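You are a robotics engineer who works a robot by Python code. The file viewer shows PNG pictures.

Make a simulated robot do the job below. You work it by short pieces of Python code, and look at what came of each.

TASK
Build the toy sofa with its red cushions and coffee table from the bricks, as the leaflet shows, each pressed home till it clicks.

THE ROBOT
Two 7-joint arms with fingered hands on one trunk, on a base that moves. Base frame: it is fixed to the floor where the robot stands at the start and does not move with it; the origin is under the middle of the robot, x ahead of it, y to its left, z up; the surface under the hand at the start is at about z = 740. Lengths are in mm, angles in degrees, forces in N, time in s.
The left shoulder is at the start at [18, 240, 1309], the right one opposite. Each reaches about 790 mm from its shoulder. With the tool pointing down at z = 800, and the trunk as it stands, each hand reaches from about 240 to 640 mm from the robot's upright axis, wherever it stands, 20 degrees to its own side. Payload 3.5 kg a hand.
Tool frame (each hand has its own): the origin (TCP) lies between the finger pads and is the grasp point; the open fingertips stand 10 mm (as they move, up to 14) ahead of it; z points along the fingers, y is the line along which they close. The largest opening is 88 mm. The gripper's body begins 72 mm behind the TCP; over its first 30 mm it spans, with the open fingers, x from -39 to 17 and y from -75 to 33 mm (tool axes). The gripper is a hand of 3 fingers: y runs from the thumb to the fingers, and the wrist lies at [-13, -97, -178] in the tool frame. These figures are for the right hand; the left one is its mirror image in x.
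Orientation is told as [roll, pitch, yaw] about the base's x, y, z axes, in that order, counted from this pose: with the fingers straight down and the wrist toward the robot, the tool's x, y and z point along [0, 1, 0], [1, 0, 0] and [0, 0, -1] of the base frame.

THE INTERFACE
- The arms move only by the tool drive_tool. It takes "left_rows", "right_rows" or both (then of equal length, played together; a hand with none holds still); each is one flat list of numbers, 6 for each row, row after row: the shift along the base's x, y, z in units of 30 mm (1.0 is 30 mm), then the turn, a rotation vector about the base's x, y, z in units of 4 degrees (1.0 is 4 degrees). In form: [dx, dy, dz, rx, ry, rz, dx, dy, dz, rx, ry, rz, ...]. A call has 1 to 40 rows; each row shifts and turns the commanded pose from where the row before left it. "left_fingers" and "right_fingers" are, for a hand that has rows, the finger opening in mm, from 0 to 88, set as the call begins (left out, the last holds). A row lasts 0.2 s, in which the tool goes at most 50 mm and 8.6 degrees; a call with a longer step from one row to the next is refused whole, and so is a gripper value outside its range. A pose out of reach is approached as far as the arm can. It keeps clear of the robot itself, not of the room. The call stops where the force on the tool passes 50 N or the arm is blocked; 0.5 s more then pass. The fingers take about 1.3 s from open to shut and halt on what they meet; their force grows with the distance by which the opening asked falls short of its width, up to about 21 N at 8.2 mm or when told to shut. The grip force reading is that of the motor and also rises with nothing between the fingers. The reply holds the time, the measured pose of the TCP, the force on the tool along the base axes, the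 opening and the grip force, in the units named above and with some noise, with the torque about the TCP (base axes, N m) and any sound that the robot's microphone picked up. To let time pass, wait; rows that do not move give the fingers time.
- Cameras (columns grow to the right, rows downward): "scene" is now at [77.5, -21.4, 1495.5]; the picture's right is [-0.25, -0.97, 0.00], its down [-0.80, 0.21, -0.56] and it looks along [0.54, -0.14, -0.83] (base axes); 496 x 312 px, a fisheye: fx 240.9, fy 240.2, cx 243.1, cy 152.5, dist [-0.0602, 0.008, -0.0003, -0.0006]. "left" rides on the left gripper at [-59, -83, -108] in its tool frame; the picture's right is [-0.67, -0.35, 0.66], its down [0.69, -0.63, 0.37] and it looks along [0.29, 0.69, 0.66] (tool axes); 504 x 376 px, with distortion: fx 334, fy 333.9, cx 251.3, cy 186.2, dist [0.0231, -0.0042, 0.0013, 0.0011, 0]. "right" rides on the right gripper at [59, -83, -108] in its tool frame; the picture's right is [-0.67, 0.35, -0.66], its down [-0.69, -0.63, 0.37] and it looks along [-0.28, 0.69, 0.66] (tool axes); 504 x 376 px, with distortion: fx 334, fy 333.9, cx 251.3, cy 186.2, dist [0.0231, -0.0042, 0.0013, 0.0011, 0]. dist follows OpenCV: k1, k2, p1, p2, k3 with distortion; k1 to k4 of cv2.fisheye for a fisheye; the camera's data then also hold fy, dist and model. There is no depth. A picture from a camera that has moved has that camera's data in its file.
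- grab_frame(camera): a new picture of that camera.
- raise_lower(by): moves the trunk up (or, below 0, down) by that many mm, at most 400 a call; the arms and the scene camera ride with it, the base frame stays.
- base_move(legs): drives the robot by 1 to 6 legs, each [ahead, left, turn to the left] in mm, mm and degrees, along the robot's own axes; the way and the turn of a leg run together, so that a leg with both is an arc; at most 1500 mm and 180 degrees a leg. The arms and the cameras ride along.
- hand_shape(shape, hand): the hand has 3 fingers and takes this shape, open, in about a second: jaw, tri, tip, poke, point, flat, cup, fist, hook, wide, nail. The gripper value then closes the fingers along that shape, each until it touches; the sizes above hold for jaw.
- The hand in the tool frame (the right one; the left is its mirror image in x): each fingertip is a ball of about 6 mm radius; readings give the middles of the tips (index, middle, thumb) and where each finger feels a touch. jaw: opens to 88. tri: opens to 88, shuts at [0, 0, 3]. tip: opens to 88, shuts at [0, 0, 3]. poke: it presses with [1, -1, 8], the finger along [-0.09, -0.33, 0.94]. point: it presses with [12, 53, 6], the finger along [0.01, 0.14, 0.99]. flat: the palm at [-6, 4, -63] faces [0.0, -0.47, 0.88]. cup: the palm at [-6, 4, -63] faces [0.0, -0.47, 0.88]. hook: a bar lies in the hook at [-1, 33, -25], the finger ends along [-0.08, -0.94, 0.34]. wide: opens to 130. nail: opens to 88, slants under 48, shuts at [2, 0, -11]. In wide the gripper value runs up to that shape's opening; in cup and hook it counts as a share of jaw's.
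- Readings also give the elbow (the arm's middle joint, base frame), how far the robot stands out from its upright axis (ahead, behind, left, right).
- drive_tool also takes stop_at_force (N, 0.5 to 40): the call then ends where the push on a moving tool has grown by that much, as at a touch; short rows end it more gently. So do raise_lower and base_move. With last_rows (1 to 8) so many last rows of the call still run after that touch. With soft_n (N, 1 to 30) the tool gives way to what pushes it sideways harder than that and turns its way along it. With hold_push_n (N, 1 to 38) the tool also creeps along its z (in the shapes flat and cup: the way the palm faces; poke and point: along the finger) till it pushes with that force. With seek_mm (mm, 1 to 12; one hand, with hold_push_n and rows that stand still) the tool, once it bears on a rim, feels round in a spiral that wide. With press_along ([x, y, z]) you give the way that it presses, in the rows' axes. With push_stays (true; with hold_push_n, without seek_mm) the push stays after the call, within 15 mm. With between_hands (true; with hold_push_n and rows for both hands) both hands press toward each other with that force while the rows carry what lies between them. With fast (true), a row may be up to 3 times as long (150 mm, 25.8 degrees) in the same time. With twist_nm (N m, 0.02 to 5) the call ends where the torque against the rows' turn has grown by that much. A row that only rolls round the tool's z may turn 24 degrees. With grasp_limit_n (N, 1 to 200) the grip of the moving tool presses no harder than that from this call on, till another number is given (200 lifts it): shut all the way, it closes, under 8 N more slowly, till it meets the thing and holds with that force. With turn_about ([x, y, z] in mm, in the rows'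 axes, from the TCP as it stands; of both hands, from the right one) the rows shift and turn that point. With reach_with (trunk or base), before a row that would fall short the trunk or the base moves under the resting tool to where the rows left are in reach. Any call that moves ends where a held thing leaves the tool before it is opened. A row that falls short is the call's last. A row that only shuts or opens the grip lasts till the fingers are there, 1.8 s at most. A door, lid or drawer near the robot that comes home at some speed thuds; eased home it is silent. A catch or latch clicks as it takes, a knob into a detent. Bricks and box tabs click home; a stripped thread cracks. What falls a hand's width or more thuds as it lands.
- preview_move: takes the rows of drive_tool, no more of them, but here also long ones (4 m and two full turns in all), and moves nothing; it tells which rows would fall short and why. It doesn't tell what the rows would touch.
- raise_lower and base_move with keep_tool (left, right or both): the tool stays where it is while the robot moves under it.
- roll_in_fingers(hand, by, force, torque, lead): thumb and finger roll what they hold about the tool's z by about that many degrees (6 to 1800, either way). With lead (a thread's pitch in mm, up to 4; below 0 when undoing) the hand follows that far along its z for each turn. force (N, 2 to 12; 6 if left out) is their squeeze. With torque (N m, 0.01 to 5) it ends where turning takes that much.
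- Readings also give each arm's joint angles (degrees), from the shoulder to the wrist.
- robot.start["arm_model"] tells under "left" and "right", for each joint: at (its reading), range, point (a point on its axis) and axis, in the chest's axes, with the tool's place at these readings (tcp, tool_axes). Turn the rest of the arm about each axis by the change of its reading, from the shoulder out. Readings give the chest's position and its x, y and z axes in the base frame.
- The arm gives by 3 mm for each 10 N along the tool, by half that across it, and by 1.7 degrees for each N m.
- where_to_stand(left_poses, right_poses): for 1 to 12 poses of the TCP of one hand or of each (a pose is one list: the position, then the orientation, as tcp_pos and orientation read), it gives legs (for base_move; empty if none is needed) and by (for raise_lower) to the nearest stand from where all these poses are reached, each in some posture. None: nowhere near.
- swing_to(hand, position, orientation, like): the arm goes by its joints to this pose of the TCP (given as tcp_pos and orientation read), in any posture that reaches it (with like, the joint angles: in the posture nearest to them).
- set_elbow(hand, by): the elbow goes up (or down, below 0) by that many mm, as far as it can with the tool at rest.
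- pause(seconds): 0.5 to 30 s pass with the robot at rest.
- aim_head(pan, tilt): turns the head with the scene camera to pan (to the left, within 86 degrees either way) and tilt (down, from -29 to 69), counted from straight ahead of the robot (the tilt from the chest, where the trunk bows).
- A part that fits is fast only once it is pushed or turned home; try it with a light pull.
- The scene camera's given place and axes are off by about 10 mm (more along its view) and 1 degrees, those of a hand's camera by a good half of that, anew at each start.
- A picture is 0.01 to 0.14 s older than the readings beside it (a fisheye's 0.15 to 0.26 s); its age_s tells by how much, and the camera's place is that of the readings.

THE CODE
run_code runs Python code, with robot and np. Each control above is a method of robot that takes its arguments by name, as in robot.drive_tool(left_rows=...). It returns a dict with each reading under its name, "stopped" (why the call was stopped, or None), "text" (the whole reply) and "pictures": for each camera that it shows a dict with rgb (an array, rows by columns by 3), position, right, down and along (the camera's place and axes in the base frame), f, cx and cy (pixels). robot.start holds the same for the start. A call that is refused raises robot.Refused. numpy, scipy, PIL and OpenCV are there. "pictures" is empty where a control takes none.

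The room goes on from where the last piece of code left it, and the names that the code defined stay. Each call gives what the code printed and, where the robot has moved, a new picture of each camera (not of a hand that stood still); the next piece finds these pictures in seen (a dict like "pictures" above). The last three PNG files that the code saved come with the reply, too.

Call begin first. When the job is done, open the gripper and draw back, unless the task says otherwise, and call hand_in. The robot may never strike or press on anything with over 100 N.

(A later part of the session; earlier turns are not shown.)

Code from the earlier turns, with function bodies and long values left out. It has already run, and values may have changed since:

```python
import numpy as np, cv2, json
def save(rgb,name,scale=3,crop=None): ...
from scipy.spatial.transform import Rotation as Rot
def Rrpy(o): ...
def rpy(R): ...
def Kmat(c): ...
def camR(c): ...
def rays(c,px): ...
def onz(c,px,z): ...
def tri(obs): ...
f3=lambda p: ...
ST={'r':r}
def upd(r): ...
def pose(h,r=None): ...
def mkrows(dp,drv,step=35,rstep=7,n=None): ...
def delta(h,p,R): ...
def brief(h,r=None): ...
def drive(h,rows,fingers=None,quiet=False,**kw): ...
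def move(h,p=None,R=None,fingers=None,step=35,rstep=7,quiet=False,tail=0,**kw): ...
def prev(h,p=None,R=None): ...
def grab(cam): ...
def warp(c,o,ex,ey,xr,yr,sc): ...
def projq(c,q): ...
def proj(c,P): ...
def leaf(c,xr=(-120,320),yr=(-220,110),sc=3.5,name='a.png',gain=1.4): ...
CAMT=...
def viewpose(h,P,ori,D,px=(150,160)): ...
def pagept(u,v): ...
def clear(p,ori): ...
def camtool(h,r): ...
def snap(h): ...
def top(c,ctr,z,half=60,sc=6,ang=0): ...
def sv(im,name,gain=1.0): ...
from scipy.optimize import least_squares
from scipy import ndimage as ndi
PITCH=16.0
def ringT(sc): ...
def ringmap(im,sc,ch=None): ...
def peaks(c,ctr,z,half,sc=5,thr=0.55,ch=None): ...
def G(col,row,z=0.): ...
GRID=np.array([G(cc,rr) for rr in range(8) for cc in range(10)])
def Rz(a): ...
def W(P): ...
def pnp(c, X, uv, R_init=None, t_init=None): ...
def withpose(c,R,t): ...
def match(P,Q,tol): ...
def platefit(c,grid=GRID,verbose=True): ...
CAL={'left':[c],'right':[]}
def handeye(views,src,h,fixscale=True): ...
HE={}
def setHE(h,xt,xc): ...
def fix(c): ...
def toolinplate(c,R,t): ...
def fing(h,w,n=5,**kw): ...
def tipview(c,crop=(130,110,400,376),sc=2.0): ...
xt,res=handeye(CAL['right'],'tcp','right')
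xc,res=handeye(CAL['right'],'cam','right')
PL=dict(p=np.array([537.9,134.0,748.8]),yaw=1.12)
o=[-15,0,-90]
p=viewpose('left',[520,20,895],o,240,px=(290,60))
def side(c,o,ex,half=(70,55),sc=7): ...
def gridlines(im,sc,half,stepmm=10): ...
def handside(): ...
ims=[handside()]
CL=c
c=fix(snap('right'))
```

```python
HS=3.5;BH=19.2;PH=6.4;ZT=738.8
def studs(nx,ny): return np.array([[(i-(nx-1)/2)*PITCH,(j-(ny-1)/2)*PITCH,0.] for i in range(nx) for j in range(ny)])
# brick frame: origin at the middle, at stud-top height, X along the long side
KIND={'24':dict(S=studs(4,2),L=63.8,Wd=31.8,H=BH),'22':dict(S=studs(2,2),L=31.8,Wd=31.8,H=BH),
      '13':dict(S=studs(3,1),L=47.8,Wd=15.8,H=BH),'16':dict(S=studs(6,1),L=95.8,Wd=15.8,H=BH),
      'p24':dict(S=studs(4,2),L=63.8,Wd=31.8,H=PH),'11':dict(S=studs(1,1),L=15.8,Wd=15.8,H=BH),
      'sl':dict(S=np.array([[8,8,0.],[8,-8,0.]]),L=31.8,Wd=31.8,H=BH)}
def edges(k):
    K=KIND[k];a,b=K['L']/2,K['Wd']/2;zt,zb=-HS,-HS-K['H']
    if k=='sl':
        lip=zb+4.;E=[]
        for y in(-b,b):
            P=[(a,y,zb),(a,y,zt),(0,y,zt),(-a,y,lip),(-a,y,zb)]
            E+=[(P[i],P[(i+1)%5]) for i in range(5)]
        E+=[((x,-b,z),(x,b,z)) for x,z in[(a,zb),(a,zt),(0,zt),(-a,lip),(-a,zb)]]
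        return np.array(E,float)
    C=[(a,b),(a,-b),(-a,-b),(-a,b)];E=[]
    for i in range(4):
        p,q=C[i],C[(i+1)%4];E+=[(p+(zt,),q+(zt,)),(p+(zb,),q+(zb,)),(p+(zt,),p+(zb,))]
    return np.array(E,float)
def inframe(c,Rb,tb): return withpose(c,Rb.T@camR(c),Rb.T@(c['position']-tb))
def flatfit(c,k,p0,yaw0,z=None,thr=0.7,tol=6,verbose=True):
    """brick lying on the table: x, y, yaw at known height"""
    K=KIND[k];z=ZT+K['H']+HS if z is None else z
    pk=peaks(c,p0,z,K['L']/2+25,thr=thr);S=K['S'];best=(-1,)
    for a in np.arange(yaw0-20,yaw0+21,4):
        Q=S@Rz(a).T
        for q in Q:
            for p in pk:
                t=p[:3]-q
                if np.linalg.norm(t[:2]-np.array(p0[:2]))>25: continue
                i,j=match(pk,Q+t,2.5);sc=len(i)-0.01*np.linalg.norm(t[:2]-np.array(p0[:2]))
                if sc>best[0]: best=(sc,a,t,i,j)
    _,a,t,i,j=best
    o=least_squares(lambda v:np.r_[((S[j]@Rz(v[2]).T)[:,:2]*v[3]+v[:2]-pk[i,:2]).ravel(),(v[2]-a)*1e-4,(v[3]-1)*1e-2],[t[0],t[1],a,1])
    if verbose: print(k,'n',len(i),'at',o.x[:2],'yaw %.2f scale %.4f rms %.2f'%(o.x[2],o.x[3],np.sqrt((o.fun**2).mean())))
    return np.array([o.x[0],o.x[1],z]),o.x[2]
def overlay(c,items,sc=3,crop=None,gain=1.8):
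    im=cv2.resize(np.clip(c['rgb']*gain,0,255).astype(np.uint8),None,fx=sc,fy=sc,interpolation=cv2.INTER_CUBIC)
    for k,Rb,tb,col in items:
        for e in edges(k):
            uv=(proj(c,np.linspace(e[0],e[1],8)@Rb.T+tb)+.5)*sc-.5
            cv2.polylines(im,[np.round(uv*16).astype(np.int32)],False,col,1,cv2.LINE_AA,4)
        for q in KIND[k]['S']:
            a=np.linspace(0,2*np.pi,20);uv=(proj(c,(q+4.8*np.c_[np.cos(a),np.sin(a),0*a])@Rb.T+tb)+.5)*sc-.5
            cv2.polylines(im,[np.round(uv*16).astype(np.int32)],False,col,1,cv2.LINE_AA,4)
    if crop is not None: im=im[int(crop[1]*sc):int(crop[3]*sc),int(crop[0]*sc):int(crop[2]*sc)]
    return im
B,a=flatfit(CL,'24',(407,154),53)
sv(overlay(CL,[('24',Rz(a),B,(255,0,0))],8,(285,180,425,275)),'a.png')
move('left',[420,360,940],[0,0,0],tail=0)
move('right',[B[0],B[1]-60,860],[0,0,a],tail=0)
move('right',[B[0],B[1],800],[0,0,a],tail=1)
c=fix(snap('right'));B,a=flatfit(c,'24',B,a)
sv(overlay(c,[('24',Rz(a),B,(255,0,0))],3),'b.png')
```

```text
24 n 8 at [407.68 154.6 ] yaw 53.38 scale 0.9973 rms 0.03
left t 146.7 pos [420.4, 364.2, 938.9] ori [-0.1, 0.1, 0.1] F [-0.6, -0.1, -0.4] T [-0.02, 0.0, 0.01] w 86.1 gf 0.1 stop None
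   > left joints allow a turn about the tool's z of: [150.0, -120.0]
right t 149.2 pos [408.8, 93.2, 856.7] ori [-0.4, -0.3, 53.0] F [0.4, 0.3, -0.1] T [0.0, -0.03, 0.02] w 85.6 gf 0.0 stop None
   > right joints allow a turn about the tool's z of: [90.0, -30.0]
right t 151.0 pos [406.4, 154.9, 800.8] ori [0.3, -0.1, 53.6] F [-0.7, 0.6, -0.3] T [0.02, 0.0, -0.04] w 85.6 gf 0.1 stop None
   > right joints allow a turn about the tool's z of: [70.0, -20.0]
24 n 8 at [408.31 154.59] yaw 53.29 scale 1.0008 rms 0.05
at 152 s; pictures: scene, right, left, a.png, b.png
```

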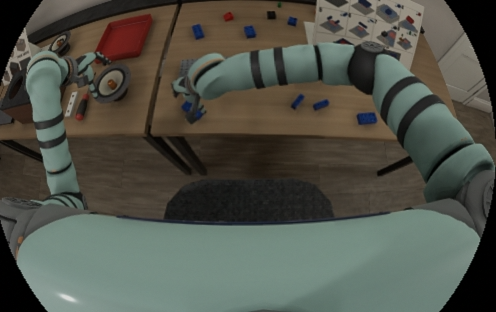

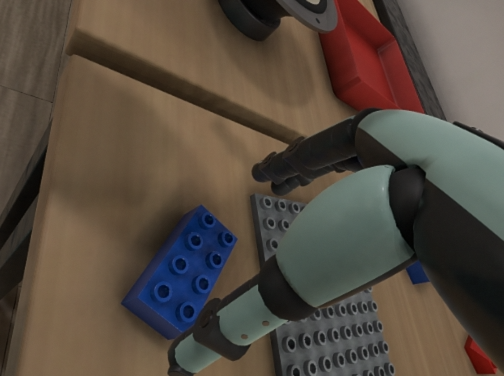

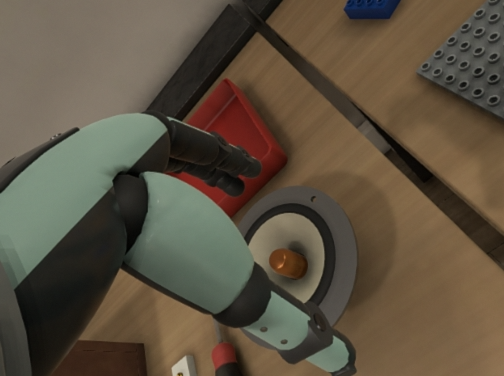

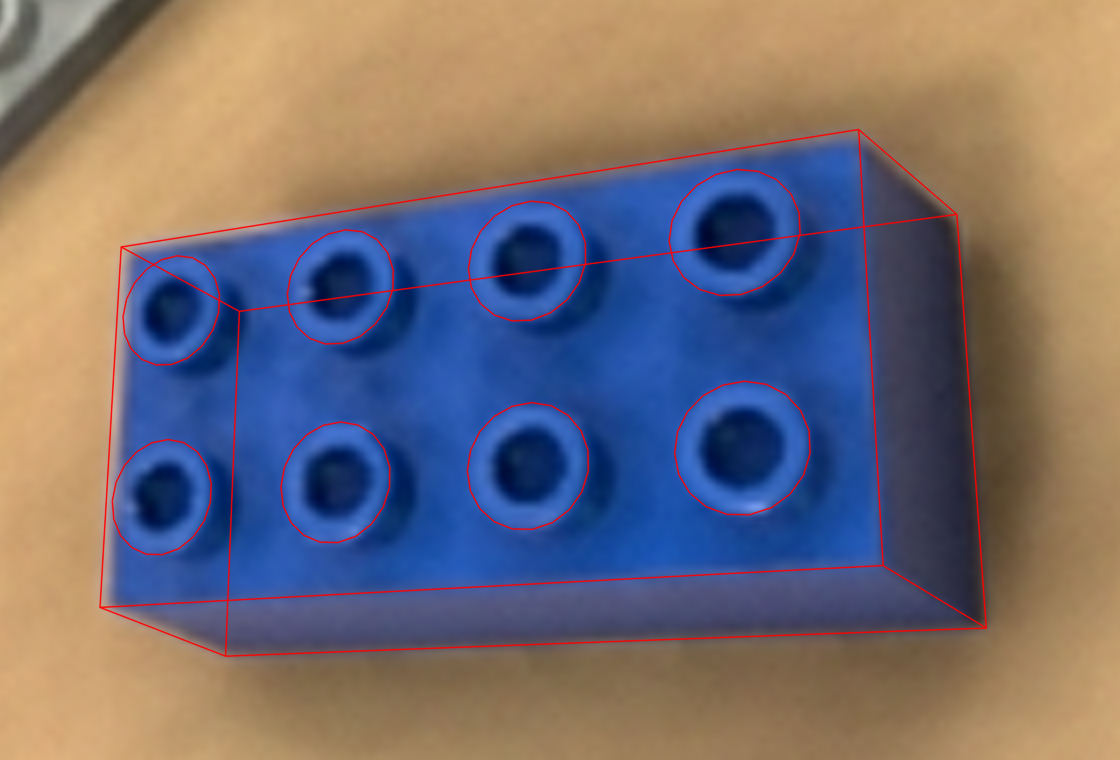

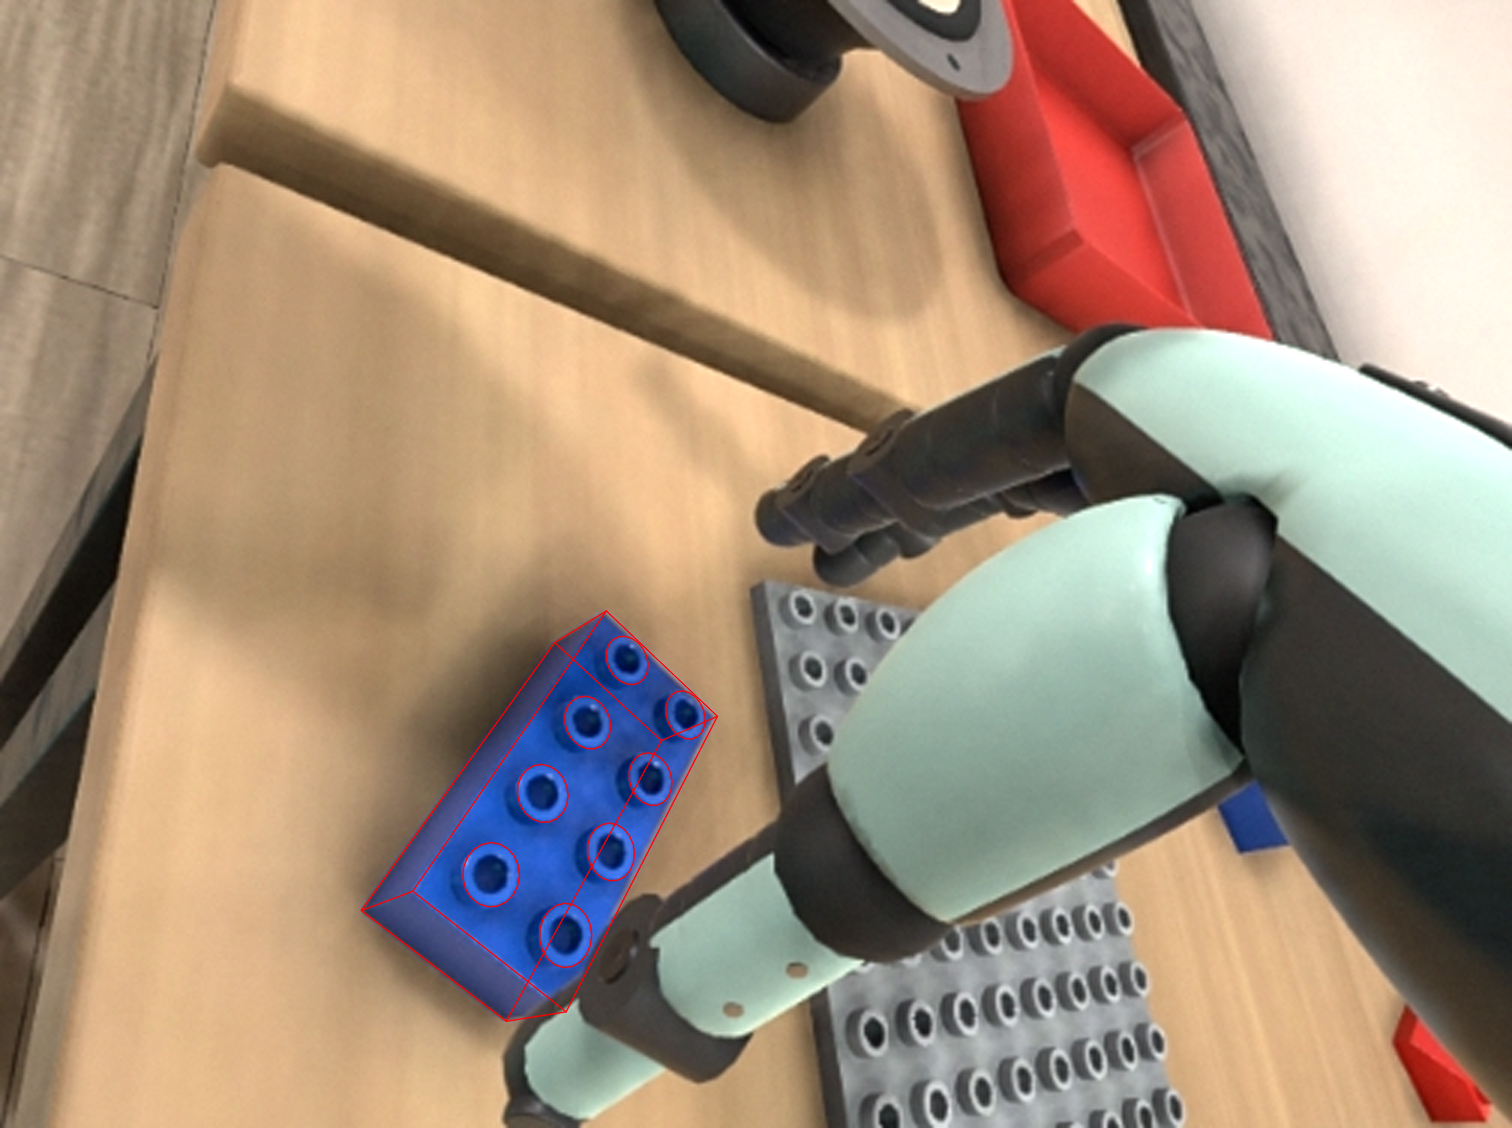

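```python
def settle(h): return upd(robot.pause(seconds=0.5))
def goto(h,p,R,tol=0.9,tries=2,**kw):
    r=move(h,p,R,tail=2,quiet=True,**kw)
    if r['stopped'] or 'out of reach' in r['text']: brief(h);return r
    for i in range(tries):
        settle(h);dp,drv=delta(h,p,R)
        if np.linalg.norm(dp)<tol and np.linalg.norm(drv)<0.3: break
        r=drive(h,mkrows(dp,drv)+[0]*6,quiet=True)
    return r
goto('right',[B[0],B[1],778],[0,0,a]);brief('right')
c=fix(snap('right'));B,a=flatfit(c,'24',B,a)
dp,drv=delta('right',[B[0],B[1],755],[0,0,a])
drive('right',mkrows(dp,drv,step=6)+[0]*12,stop_at_force=5)
c=fix(snap('right'));B,a=flatfit(c,'24',B,a);print(c['tp'])
sv(overlay(c,[('24',Rz(a),B,(255,0,0))],4,(100,130,400,376)),'a.png')
```

```text
right t 154.4 pos [406.9, 154.7, 777.9] ori [-0.1, -0.2, 53.6] F [-0.3, 0.8, 0.4] T [0.0, 0.02, 0.01] w 85.6 gf 0.1 stop None
   > right joints allow a turn about the tool's z of: [70.0, -20.0]
24 n 7 at [408.45 154.21] yaw 53.24 scale 0.9959 rms 0.05
right t 156.4 pos [409.4, 153.7, 756.9] ori [0.1, 0.0, 53.1] F [0.11, -0.05, -0.05] T [-0.01, 0.05, -0.03] w 85.6 gf 0.0 stop None
   > right joints allow a turn about the tool's z of: [60.0, -20.0]
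24 n 7 at [409.73 154.06] yaw 53.33 scale 1.0066 rms 0.06
[409.5 153.6 756.9]
at 157 s; pictures: scene, right, a.png
```

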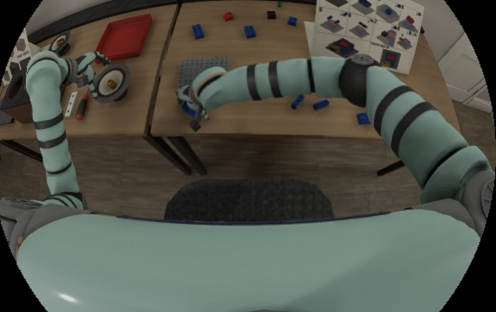

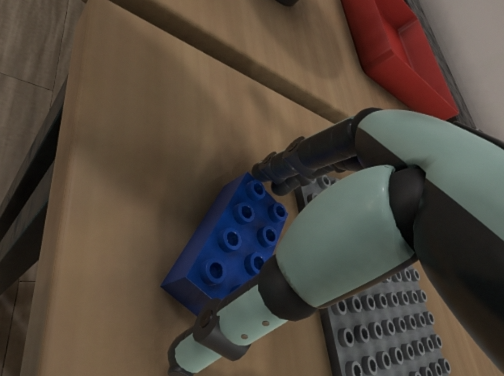

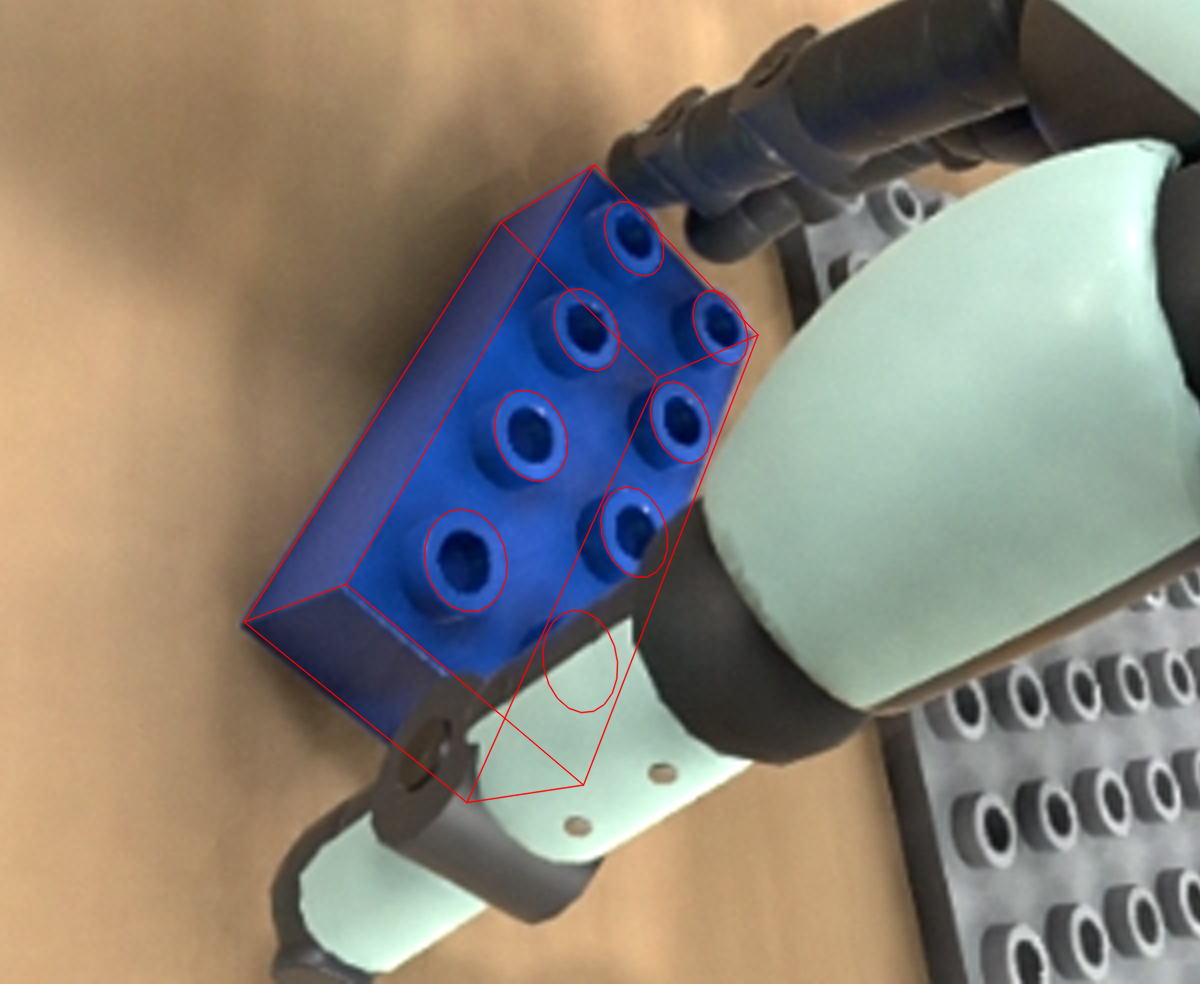

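```python
CPRE=c;BPRE=(B.copy(),a)
def rel(h,d,rv=(0,0,0),step=20,tail=1,**kw): return drive(h,mkrows(d,rv,step=step)+[0]*6*tail,**kw)
rel('right',(-0.5,0,-1.5))
r=fing('right',0,8);print(r['text'])
c1=fix(snap('right'))
rel('right',(0,0,40),step=10)
c2=fix(snap('right'));print(c2['r']['right_fingertips'])
save(np.clip(np.hstack([c1['rgb'][130:,100:400],c2['rgb'][130:,100:400]])*1.8,0,255),'a.png',2.6)
```

```text
right t 157.4 pos [409.5, 154.0, 754.0] ori [0.1, 0.0, 53.1] F [0.2, -0.3, -0.4] T [-0.06, -0.03, 0.0] w 85.6 gf 0.0 stop None
   > right joints allow a turn about the tool's z of: [60.0, -20.0]
t: 160.6
left_tcp_pos: [420.1, 363.4, 937.7]
left_orientation: [-0.2, 0.1, 0.1]
left_force: [-0.6, 0.1, 0.1]
left_mean force: [-0.06, 0.09, 0.08]
left_torque: [0.01, 0.01, 0.03]
left_grip_width: 86.1
left_gripper_force: 0.0
left_shape: tri
left_fingertips: [[-6.5, 49.8, 2.5], [8.8, 50.1, 2.9], [0.3, -50.6, 0.6]]
left_joint angles: [11.3, 30.3, 17.8, 126.5, 74.9, -121.4, 49.3]
left_elbow: [101.2, 397.1, 930.1]
right_tcp_pos: [409.4, 154.2, 754.2]
right_orientation: [0.1, -0.1, 53.0]
right_force: [-0.2, 0.6, 0.3]
right_mean force: [0.17, 0.22, 0.27]
right_torque: [-0.02, 0.02, 0.0]
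right_grip_width: 67.6
right_gripper_force: 21.0
right_shape: tri
right_fingertips: [[7.1, 38.4, 4.5], [-7.7, 36.1, 2.6], [1.4, -33.8, 2.2]]
right_touch: [[6.8, 32.5, -4.7], [-8.3, 33.5, 3.5], [0.7, -30.6, 3.4]]
right_joint angles: [68.0, 8.0, -89.7, 75.4, 46.9, -49.2, 63.6]
right_elbow: [316.0, -195.6, 1040.9]
right joints allow a turn about the tool's z of: [60.0, -20.0]
trunk travel left (down, up): [-263.0, 192.0]
robot x, y, heading: [1.8, 0.2, -0.2]
stands out: [485.0, 230.0, 465.0, 303.0]
chest position: [2.3, 3.1, 1186.9]
chest axes: [[0.9949, -0.0001, -0.1006], [0.0, 1.0, -0.0014], [0.1006, 0.0014, 0.9949]]
head pan, tilt: [0.0, 68.7]
right t 162.4 pos [408.2, 153.8, 795.7] ori [0.1, -0.1, 53.0] F [0.1, 0.7, 1.2] T [0.03, 0.04, 0.01] w 68.4 gf 20.8 stop None
   > right joints allow a turn about the tool's z of: [70.0, -20.0]
[[7.1, 38.0, 6.2], [-6.9, 36.7, 2.5], [-0.6, -34.0, 2.6]]
at 163 s; pictures: scene, right, a.png
```

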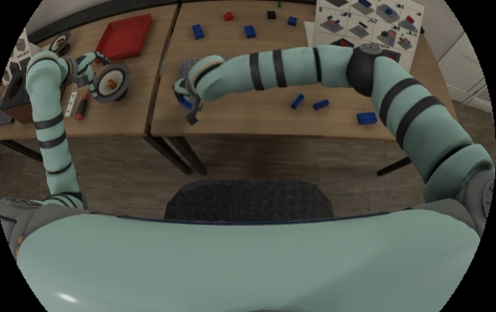

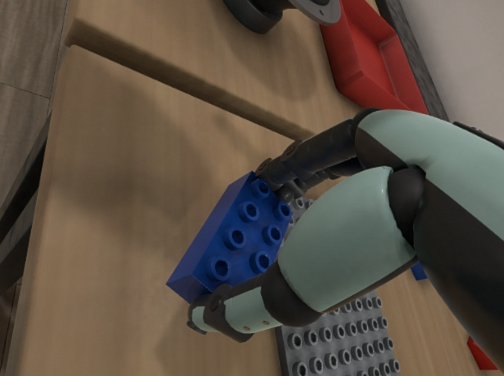

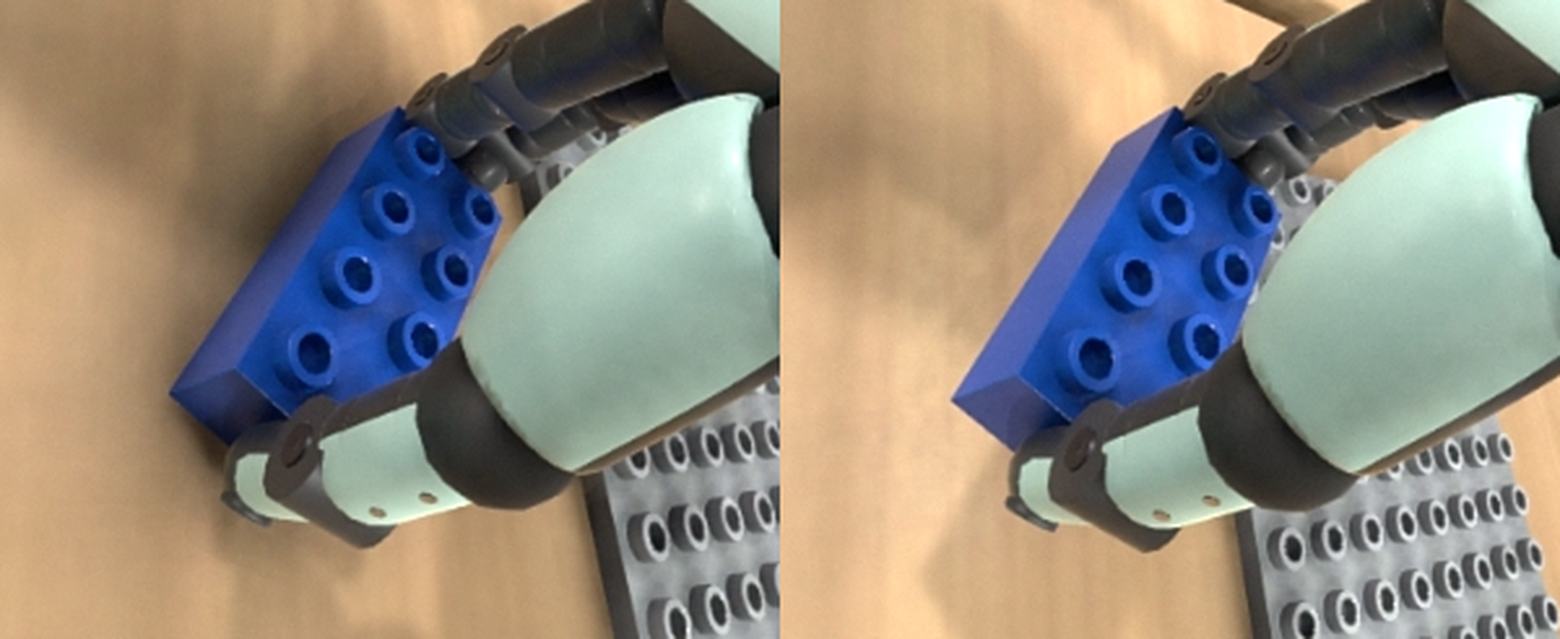

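```python
def colmask(rgb,col):
    r,g,b=[rgb[...,i].astype(float) for i in range(3)]
    if col=='blue': return b>1.22*np.maximum(r,g)+1
    if col=='red': return r>2.0*g+3
    if col=='yellow': return (r>2.6*b+5)&(g>1.8*b)
    if col=='green': return (g>1.6*r+2)&(g>1.3*b)
    if col=='black': return (r+g+b<110)&(abs(r-b)<14)
def faces(k):
    K=KIND[k];a,b=K['L']/2,K['Wd']/2;zt,zb=-HS,-HS-K['H']
    F=[((0,0,1),zt),((0,0,-1),-zb),((1,0,0),a),((-1,0,0),a),((0,1,0),b),((0,-1,0),b)]
    if k=='sl':
        n=np.array([-(zt-zb-LIP),0,a-SX*-1]);n=n/np.linalg.norm(n);F.append((n,n@np.array([SX,0,zt])))
    return [(np.array(n,float),d) for n,d in F]
LIP=4.;SX=0.
def edges(k):
    K=KIND[k];a,b=K['L']/2,K['Wd']/2;zt,zb=-HS,-HS-K['H'];E=[]
    if k=='sl':
        lip=zb+LIP
        for y in(-b,b):
            P=[(a,y,zb),(a,y,zt),(SX,y,zt),(-a,y,lip),(-a,y,zb)]
            E+=[(P[i],P[(i+1)%5]) for i in range(5)]
        E+=[((x,-b,z),(x,b,z)) for x,z in[(a,zb),(a,zt),(SX,zt),(-a,lip),(-a,zb)]]
        return np.array(E,float)
    C=[(a,b),(a,-b),(-a,-b),(-a,b)]
    for i in range(4):
        p,q=C[i],C[(i+1)%4];E+=[(p+(zt,),q+(zt,)),(p+(zb,),q+(zb,)),(p+(zt,),p+(zb,))]
    return np.array(E,float)
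def samp(img,uv): return np.stack([ndi.map_coordinates(img[...,i],[uv[...,1],uv[...,0]],order=1,mode='nearest') for i in range(3)],-1)
def edgeobs(cb,k,col,rng=3.,skip=()):
    img=cv2.GaussianBlur(cb['rgb'].astype(np.float32),(0,0),0.6);cam=cb['position'];F=faces(k);out=[]
    for ei,e in enumerate(edges(k)):
        if ei in skip: continue
        adj=[(n,d) for n,d in F if abs(e[0]@n-d)<1e-6 and abs(e[1]@n-d)<1e-6]
        vis=[cam@n-d>0 for n,d in adj]
        if not any(vis): continue
        L=np.linalg.norm(e[1]-e[0])
        for sfrac in np.arange(1.5,L-1.4,1.5)/L:
            P=e[0]+(e[1]-e[0])*sfrac
            # hidden by a stud?
            ray=cam-P;occ=False
            if ray[2]>1:
                for zz in np.linspace(max(P[2],-HS),0,4):
                    Q=P+ray*(zz-P[2])/ray[2]
                    if np.linalg.norm(KIND[k]['S'][:,:2]-Q[:2],axis=1).min()<6.0: occ=True
            if occ: continue
            u=proj(cb,[P,P+(e[1]-e[0])/L]);t=u[1]-u[0];t/=np.linalg.norm(t);n=np.array([-t[1],t[0]])
            if not(5<u[0,0]<498 and 5<u[0,1]<370): continue
            ss=np.arange(-rng-1.5,rng+1.51,0.25)
            pr=np.mean([samp(img,u[0]+ss[:,None]*n+q*t) for q in(-1,0,1)],0)
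            g=np.linalg.norm(pr[4:]-pr[:-4],axis=1);sg=ss[2:-2];ok=abs(sg)<=rng
            m=np.argmax(np.where(ok,g,0))
            if g[m]<4 or abs(sg[m])>=rng: continue
            w=np.clip(g[max(m-4,0):m+5]-0.6*g[m],0,None);s0=(w*sg[max(m-4,0):m+5]).sum()/w.sum()
            cols=samp(img,u[0]+np.array([s0-2.2,s0+2.2])[:,None]*n);cm=colmask(cols,col)
            if all(vis):
                if not cm.all(): continue
            else:
                inside=1 if (proj(cb,[[0,0,-HS-KIND[k]['H']/2]])[0]-u[0])@n>0 else 0
                if not cm[inside] or cm[1-inside]: continue
            out.append((ei,sfrac,u[0]+s0*n,n,g[m]))
    return out
def fit6(c,k,col,Rb,tb,iters=4,prior=None,verbose=True,sthr=0.72,skip=(),rng0=4.,free=False):
    global HS
    S=KIND[k]['S'];R00=Rb.copy()
    for it in range(iters):
        cb=inframe(c,Rb,tb);pk=peaks(cb,(0,0),0,(KIND[k]['L']/2+8,KIND[k]['Wd']/2+8),thr=sthr)
        i,j=match(pk,S,5 if it==0 else 2) if len(pk) else ([],[])
        uv=proj(cb,pk[i,:3]) if len(i) else np.zeros((0,2))
        eo=edgeobs(cb,k,col,rng0 if it<2 else 1.75,skip) if (it>0 or len(i)<3) else []
        def f(v):
            global HS
            if free: HS=v[6];KIND[k]['H']=v[7];KIND[k]['L']=v[8];KIND[k]['Wd']=v[9]
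            R=Rb@Rot.from_rotvec(v[:3],degrees=True).as_matrix();t=tb+Rb@v[3:6];r=[]
            if len(i): r.append((proj(c,S[j]@R.T+t)-uv).ravel()*3)
            if eo:
                E=edges(k);P=np.array([E[o[0]][0]*(1-o[1])+E[o[0]][1]*o[1] for o in eo])
                r.append(((proj(c,P@R.T+t)-np.array([o[2] for o in eo]))*np.array([o[3] for o in eo])).sum(1)*0.6)
            r.append(Rot.from_matrix(R00.T@R).as_rotvec(degrees=True)*(prior or 0.02))
            return np.concatenate(r)
        x0=np.r_[np.zeros(6),[HS,KIND[k]['H'],KIND[k]['L'],KIND[k]['Wd']] if free else []]
        o=least_squares(f,x0,loss='cauchy',f_scale=0.4)
        tb=tb+Rb@o.x[3:6];Rb=Rb@Rot.from_rotvec(o.x[:3],degrees=True).as_matrix()
    if verbose: print('fit',k,'studs',len(i),'edge pts',len(eo),'med res %.2f'%np.median(abs(o.fun)),'at',tb,'rpy',Rot.from_matrix(Rb).as_euler('xyz',degrees=True),o.x[6:] if free else '')
    fit6.eo=eo;fit6.ns=len(i)
    return Rb,tb
for cc in(CL,CPRE):
    fit6(cc,'24','blue',Rz(a),B)
for cc in(CL,CPRE):
    fit6(cc,'24','blue',Rz(a),B,free=True)
    HS=3.5;KIND['24'].update(H=19.2,L=63.8,Wd=31.8)
```

```text
fit 24 studs 4 edge pts 195 med res 0.06 at [409.02 154.92 758.39] rpy [ 0.47 -0.15 53.48] 
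fit 24 studs 4 edge pts 141 med res 0.06 at [408.93 153.84 761.85] rpy [-0.01  0.67 53.53] 
fit 24 studs 4 edge pts 175 med res 0.05 at [407.78 154.6  761.35] rpy [ 0.07 -0.06 53.44] [ 4.41 19.25 63.24 31.27]
fit 24 studs 4 edge pts 138 med res 0.03 at [409.68 154.06 761.52] rpy [ 0.01 -0.27 53.67] [ 4.42 19.37 64.08 31.78]
at 163 s; pictures: none, as the robot has not moved
```

```python
import inspect
HS=4.5;ZT=737.8
_peaks=peaks
def fit6(c,k,col,Rb,tb,iters=5,prior=None,verbose=True,sthr=0.72,skip=(),rng0=4.,useedges=True):
    S=KIND[k]['S'];R00=Rb.copy()
    for it in range(iters):
        cb=inframe(c,Rb,tb);pk=peaks(cb,(0,0),0,(KIND[k]['Wd']/2+8,KIND[k]['L']/2+8),thr=sthr)
        i,j=match(pk,S,6 if it==0 else 2) if len(pk) else ([],[])
        uv=proj(cb,pk[i,:3]) if len(i) else np.zeros((0,2))
        eo=edgeobs(cb,k,col,rng0 if it<3 else 1.75,skip) if useedges and (it>0 or len(i)<1) else []
        pr=(prior or 0.02) if (eo or len(i)>=4) else 3.
        def f(v):
            R=Rb@Rot.from_rotvec(v[:3],degrees=True).as_matrix();t=tb+Rb@v[3:6];r=[]
            if len(i): r.append((proj(c,S[j]@R.T+t)-uv).ravel()*3)
            if eo:
                E=edges(k);P=np.array([E[o[0]][0]*(1-o[1])+E[o[0]][1]*o[1] for o in eo])
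                r.append(((proj(c,P@R.T+t)-np.array([o[2] for o in eo]))*np.array([o[3] for o in eo])).sum(1)*0.6)
            r.append(Rot.from_matrix(R00.T@R).as_rotvec(degrees=True)*pr);r.append(v[3:]*(0.01 if eo or len(i)>=3 else 0.1))
            return np.concatenate(r)
        o=least_squares(f,np.zeros(6),loss='linear' if not eo else 'cauchy',f_scale=0.4 if it>2 else 1.0)
        tb=tb+Rb@o.x[3:6];Rb=Rb@Rot.from_rotvec(o.x[:3],degrees=True).as_matrix()
    if verbose: print('fit',k,'studs',len(i),'edge pts',len(eo),'med res %.2f'%np.median(abs(o.fun)),'at',tb,'rpy',Rot.from_matrix(Rb).as_euler('xyz',degrees=True))
    fit6.eo=eo;fit6.ns=len(i)
    return Rb,tb
for cc in(CL,CPRE):
    fit6(cc,'24','blue',Rz(a),B);fit6(cc,'24','blue',Rz(a),B,useedges=False)
Rb,tb=fit6(c1,'24','blue',Rz(a),B)
Rb,tb=fit6(c2,'24','blue',Rb,tb+c2['tp']-c1['tp']);fit6(c2,'24','blue',Rb,tb,useedges=False)
HELD=dict(h='right',k='24',col='blue',R=c2['tR'].T@Rb,t=c2['tR'].T@(tb-c2['tp']));print(HELD)
sv(overlay(c2,[('24',Rb,tb,(255,0,0))],6,(150,160,310,340)),'a.png')
```

```text
fit 24 studs 8 edge pts 186 med res 0.07 at [408.77 154.92 759.75] rpy [ 0.07 -0.32 53.52]
fit 24 studs 8 edge pts 0 med res 0.02 at [407.8  154.65 761.29] rpy [-0.4   0.25 53.28]
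fit 24 studs 7 edge pts 138 med res 0.04 at [409.4  153.89 761.84] rpy [-0.01 -0.3  53.63]
fit 24 studs 7 edge pts 0 med res 0.11 at [409.34 153.92 761.91] rpy [-0.48 -0.11 53.32]
fit 24 studs 7 edge pts 131 med res 0.05 at [411.17 155.13 760.57] rpy [-0.   -0.43 51.81]
fit 24 studs 7 edge pts 132 med res 0.04 at [409.98 154.72 801.86] rpy [-0.53 -0.49 53.12]
fit 24 studs 7 edge pts 0 med res 0.10 at [409.16 154.48 802.69] rpy [-1.07  0.01 52.63]
{'h': 'right', 'k': '24', 'col': 'blue', 'R': array([[ 0.  ,  1.  ,  0.01],
       [ 1.  , -0.  , -0.  ],
       [-0.  ,  0.01, -1.  ]]), 't': array([-0.93,  1.75, -6.26])}
at 163 s; pictures: a.png
```

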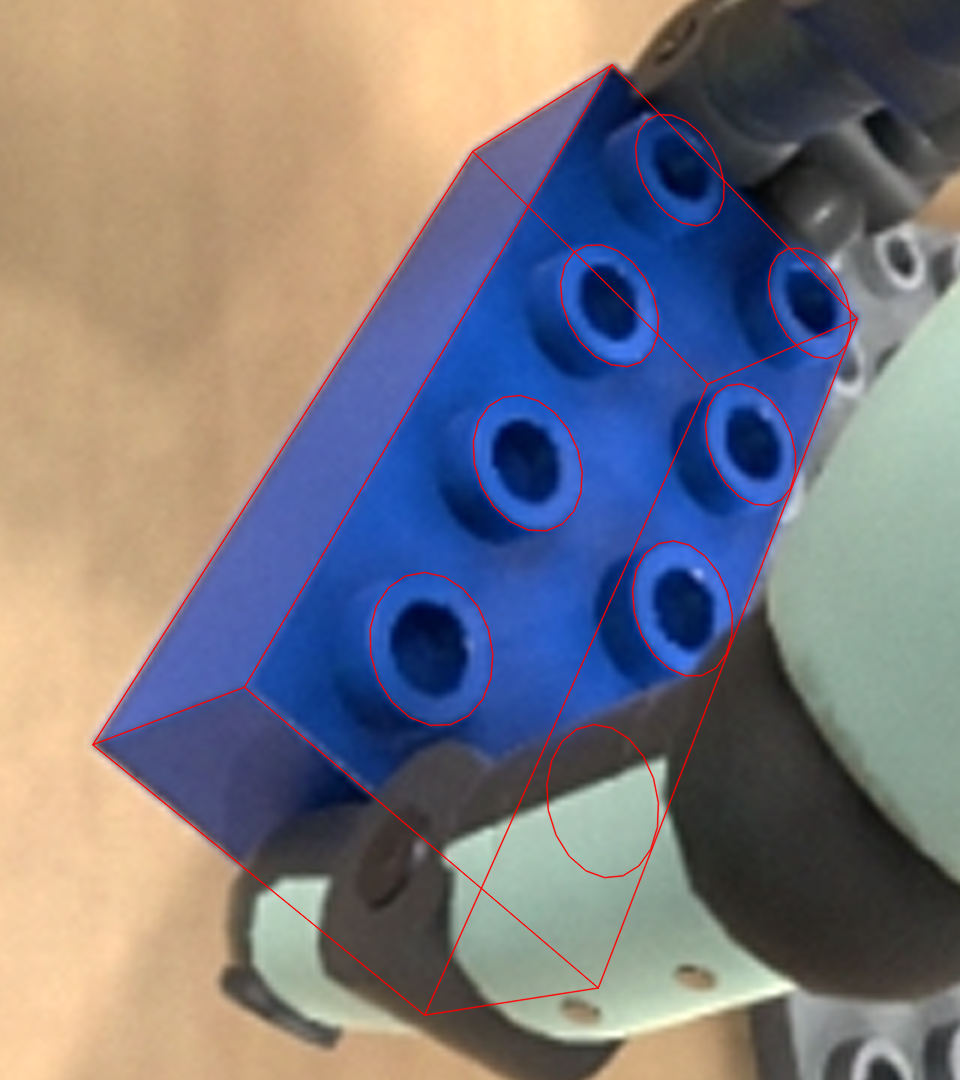

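```python
BUILT=[]   # (kind, col, R, t) in the plate frame
def freegrid():
    pts=[]
    allst=[q for q in GRID]+[q for k,_,R,t in BUILT for q in KIND[k]['S']@R.T+t]
    for q in allst:
        cov=False
        for k,_,R,t in BUILT:
            l=R.T@(q-t)
            if abs(l[0])<KIND[k]['L']/2 and abs(l[1])<KIND[k]['Wd']/2 and -KIND[k]['H']-1<l[2]<-1: cov=True
        if not cov: pts.append(q)
    return np.array(pts)
def platefit2(c,verbose=True,update=True,search=7):
    grid=freegrid();zs=np.unique(np.round(grid[:,2],1))
    R=Rz(PL['yaw']).T@camR(c);t=Rz(PL['yaw']).T@(c['position']-PL['p'])
    for it in range(4):
        cp=withpose(c,R,t);X=[];UV=[]
        pks={z:peaks(cp,(0,0),z,(92,76),thr=0.7,sc=4 if it==0 else 5) for z in zs}
        gs={z:grid[abs(grid[:,2]-z)<0.2] for z in zs};off=np.zeros(3)
        if it==0:
            best=max(((sum(len(match(pks[z][:,:3]+[dx,dy,0],gs[z],2.)[0]) for z in zs if len(pks[z]))-0.05*np.hypot(dx,dy),dx,dy) for dx in np.arange(-search,search+.1,1) for dy in np.arange(-search,search+.1,1)))
            off=np.array([best[1],best[2],0])
        for z in zs:
            if not len(pks[z]): continue
            i,j=match(pks[z][:,:3]+off,gs[z],[3,1.5,0.7,0.4][it])
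            if len(i): X.append(gs[z][j]);UV.append(proj(cp,pks[z][i,:3]))
        X=np.vstack(X);UV=np.vstack(UV);R,t,res=pnp(c,X,UV,R,t)
    Rw=camR(c)@R.T;pw=c['position']-Rw@t;e=Rot.from_matrix(Rw).as_euler('xyz',degrees=True)
    if verbose: print('plate n',len(X),'rms %.2f'%np.sqrt((res**2).mean()),'at',pw,'rpy',e)
    if update and len(X)>=10: PL['p']=pw;PL['yaw']=e[2]
    cp=withpose(c,R,t);cp['X']=X
    return cp
def measure(h=None,verbose=True,**kw):
    h=h or HELD['h'];c=fix(snap(h));cp=platefit2(c,verbose)
    Rt=camR(cp)@HE[h]['M'].T;pt=cp['position']-Rt@HE[h]['p']
    Rb,tb=fit6(cp,HELD['k'],HELD['col'],Rt@HELD['R'],pt+Rt@HELD['t'],verbose=False,**kw)
    HELD['R']=Rt.T@Rb;HELD['t']=Rt.T@(tb-pt)
    M=dict(c=c,cp=cp,Rt=Rt,pt=pt,Rb=Rb,tb=tb);ST['M']=M
    if verbose: print(' held: studs',fit6.ns,'edges',len(fit6.eo),'in tool',HELD['t'],'| off target',tb-TG['t'],'rot',Rot.from_matrix(Rb@TG['R'].T).as_euler('xyz',degrees=True))
    return M
def correction(M,dz):
    dR=TG['R']@M['Rb'].T;pt=TG['t']+[0,0,dz]+dR@(M['pt']-M['tb'])
    return Rz(PL['yaw'])@(pt-M['pt']),Rz(PL['yaw'])@Rot.from_matrix(dR).as_rotvec(degrees=True)
def tcpfor(dz):
    Rt=Rz(PL['yaw'])@TG['R']@HELD['R'].T
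    return W(TG['t']+[0,0,dz])-Rt@HELD['t'],Rt
def show(M,name='a.png',sc=4,crop=None,extra=True):
    u=proj(M['cp'],[M['tb']-[0,0,12]])[0]
    crop=crop or (max(u[0]-150,0),max(u[1]-125,0),min(u[0]+150,504),min(u[1]+125,376))
    sv(overlay(M['cp'],[(HELD['k'],M['Rb'],M['tb'],(255,0,0))]+([(HELD['k'],TG['R'],TG['t'],(0,255,0))] if extra else []),sc,crop),name)
TG=dict(R=np.eye(3),t=G(6.5,2.5,BH))
p,R=tcpfor(35);print(p,rpy(R))
goto('right',p,R);brief('right')
M=measure();show(M)
```

```text
[552.73 103.28 796.76] [0.63 0.29 1.1 ]
right t 167.4 pos [554.0, 101.9, 796.8] ori [0.8, 0.2, 0.9] F [0.3, -0.2, -0.4] T [-0.02, 0.02, -0.02] w 67.2 gf 21.3 stop None
   > right joints allow a turn about the tool's z of: [20.0, -50.0]
plate n 43 rms 0.12 at [538.82 133.15 749.23] rpy [-0.09  0.21  1.13]
 held: studs 7 edges 132 in tool [-0.66  1.78 -6.4 ] | off target [ 0.17 -0.15 34.76] rot [-0.28 -0.33 -0.48]
at 168 s; pictures: scene, right, a.png
```

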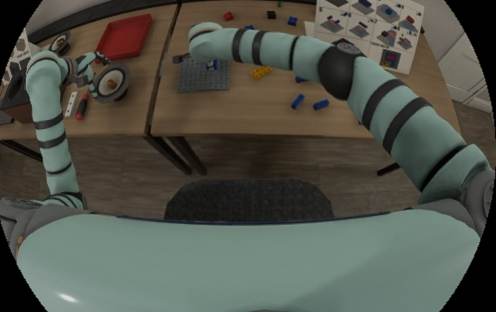

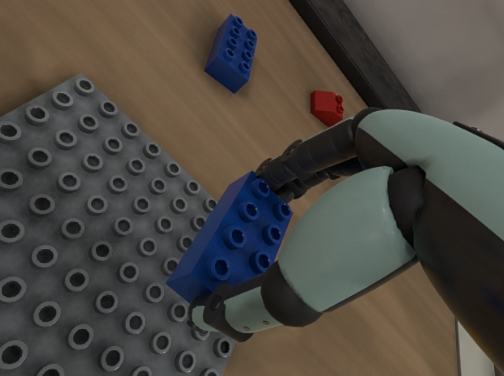

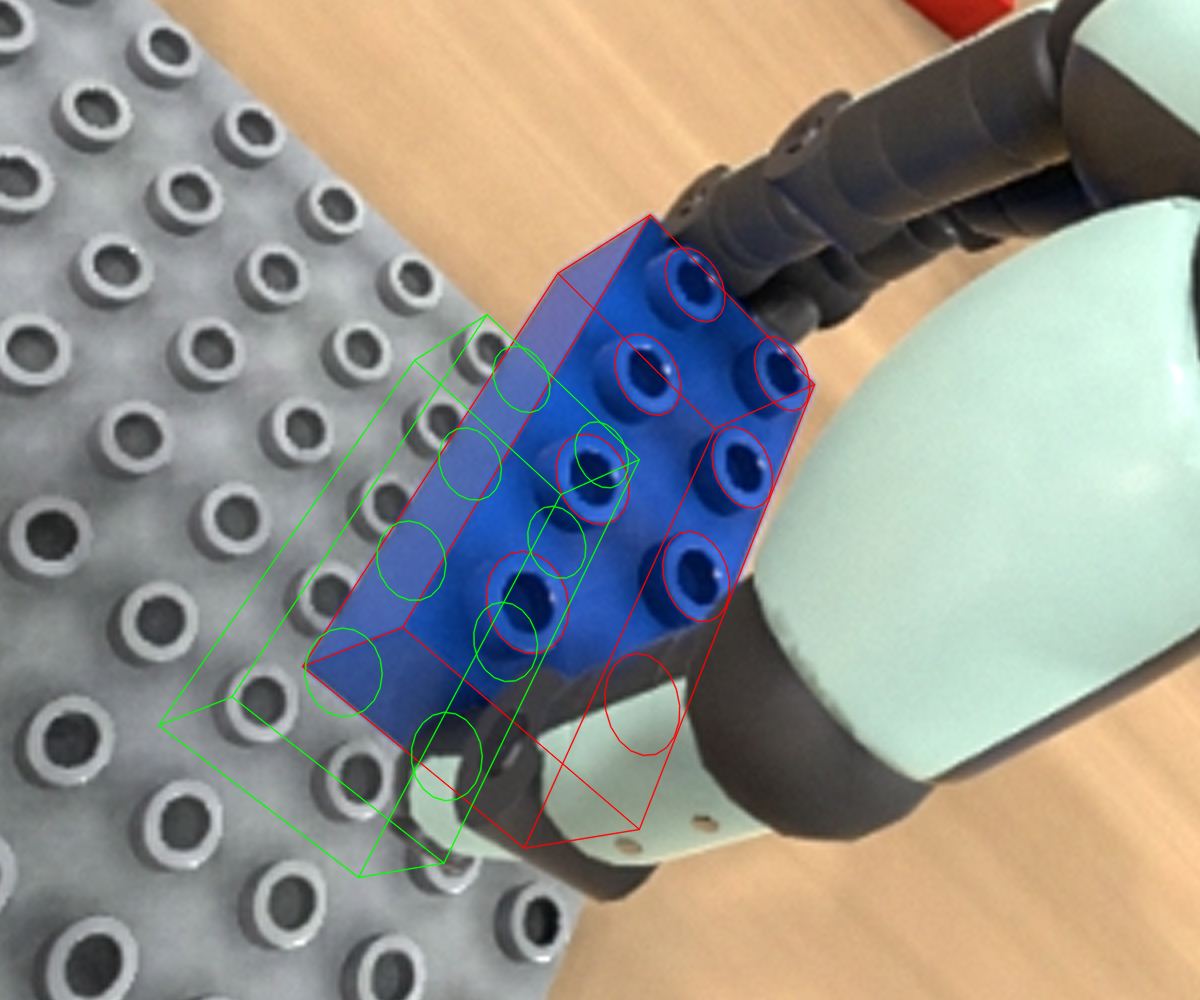

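```python
def align(dz,n=3,tol=0.35,rtol=0.4,**kw):
    h=HELD['h'];M=ST['M']
    for i in range(n):
        dp,drv=correction(M,dz)
        if np.linalg.norm(dp[:2])<tol and abs(dp[2])<0.8 and np.linalg.norm(drv)<rtol: break
        r=drive(h,mkrows(dp,drv,step=8)+[0]*6,quiet=True,stop_at_force=6)
        if r['stopped']: brief(h)
        M=measure(**kw)
        if r['stopped']: break
    return M
M=align(7.5)
rel('right',(0,0,-7),step=1,tail=2,stop_at_force=5)
M=measure();show(M);brief('right')
```

```text
plate n 42 rms 0.21 at [537.54 134.45 749.71] rpy [0.04 0.17 1.16]
 held: studs 7 edges 133 in tool [-0.53  1.72 -6.44] | off target [-0.37  0.63  7.46] rot [ 0.02 -0.08 -0.16]
plate n 42 rms 0.22 at [538.37 135.08 750.8 ] rpy [0.08 0.13 1.16]
 held: studs 7 edges 132 in tool [-0.53  1.74 -6.44] | off target [-0.23 -0.28  7.58] rot [-0.01  0.51 -0.17]
plate n 42 rms 0.21 at [538.49 133.71 750.14] rpy [-0.02  0.16  1.  ]
 held: studs 7 edges 130 in tool [ 0.26  1.68 -6.29] | off target [0.09 0.79 6.78] rot [-1.27  0.03 -0.75]
right t 174.3 pos [551.8, 104.2, 765.3] ori [1.0, 0.1, 1.6] F [0.9, 0.1, 0.6] T [0.01, -0.02, 0.0] w 67.3 gf 21.0 stop stopped in row 7 (right hand): the force on the tool changed by as much as was asked; the commanded pose now lies on the row's line, as far along as the tool got
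   > right joints allow a turn about the tool's z of: [20.0, -40.0]
   > stopped in row 7 (right hand): the force on the tool changed by as much as was asked; the commanded pose now lies on the row's line, as far along as the tool got
plate n 41 rms 0.23 at [537.26 135.47 749.51] rpy [-0.04  0.12  1.01]
 held: studs 7 edges 127 in tool [ 0.12  1.54 -6.46] | off target [-0.51  0.49  3.06] rot [-0.33 -0.34 -0.73]
right t 174.8 pos [551.8, 104.2, 765.3] ori [1.0, 0.1, 1.6] F [-0.05, -0.34, 0.55] T [0.01, -0.01, -0.01] w 67.3 gf 20.9 stop None
at 175 s; pictures: scene, right, a.png
```

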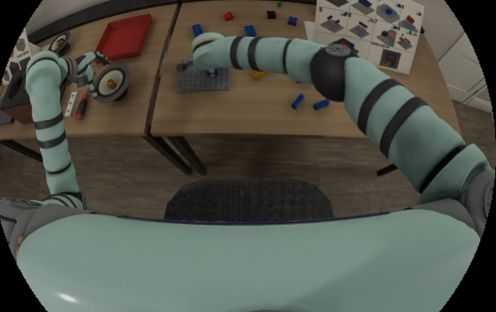

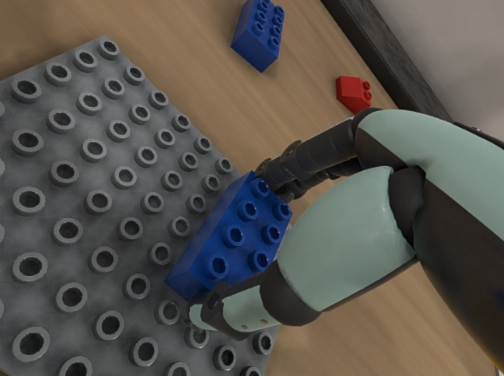

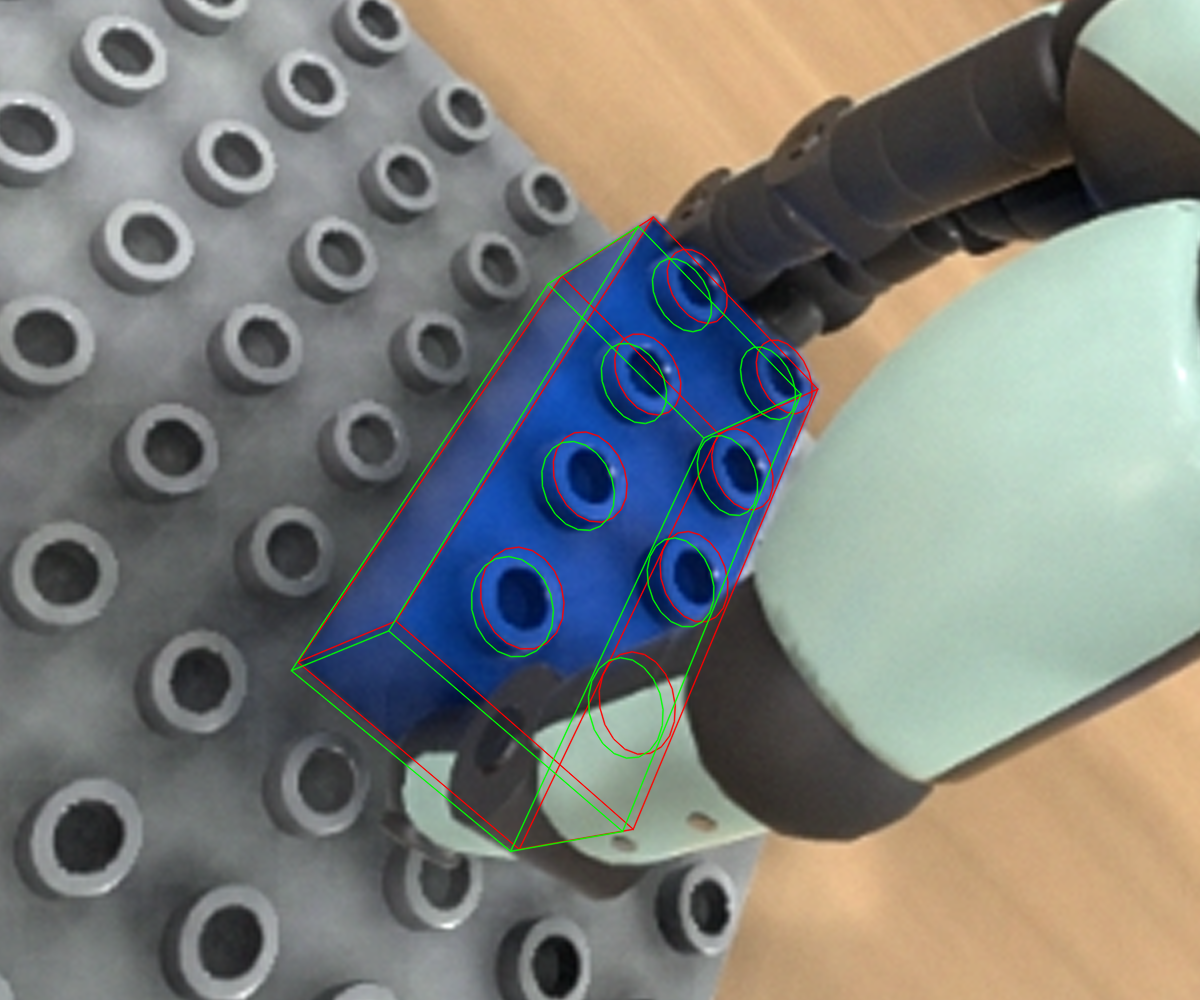

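```python
r=drive('right',[0]*6*10,hold_push_n=12)
M=measure();show(M);brief('right');print(ST['r']['right_fingertips'])
```

```text
right t 177.0 pos [554.6, 101.4, 764.6] ori [1.1, -0.1, 1.6] F [0.21, 0.55, 10.8] T [0.04, -0.1, 0.0] w 67.5 gf 20.7 stop None
   > right joints allow a turn about the tool's z of: [10.0, -40.0]
plate n 40 rms 0.21 at [539.64 132.58 749.83] rpy [0.01 0.16 1.08]
 held: studs 7 edges 133 in tool [-0.06  1.29 -7.37] | off target [-0.41  0.36  2.98] rot [-0.54 -0.57 -0.26]
right t 177.5 pos [554.6, 101.4, 764.6] ori [1.1, -0.1, 1.6] F [0.93, 1.12, 11.94] T [0.03, -0.04, -0.02] w 67.5 gf 20.8 stop None
[[6.7, 39.1, 6.1], [-7.2, 35.0, 3.1], [-0.2, -34.5, 3.4]]
at 178 s; pictures: scene, a.png
```

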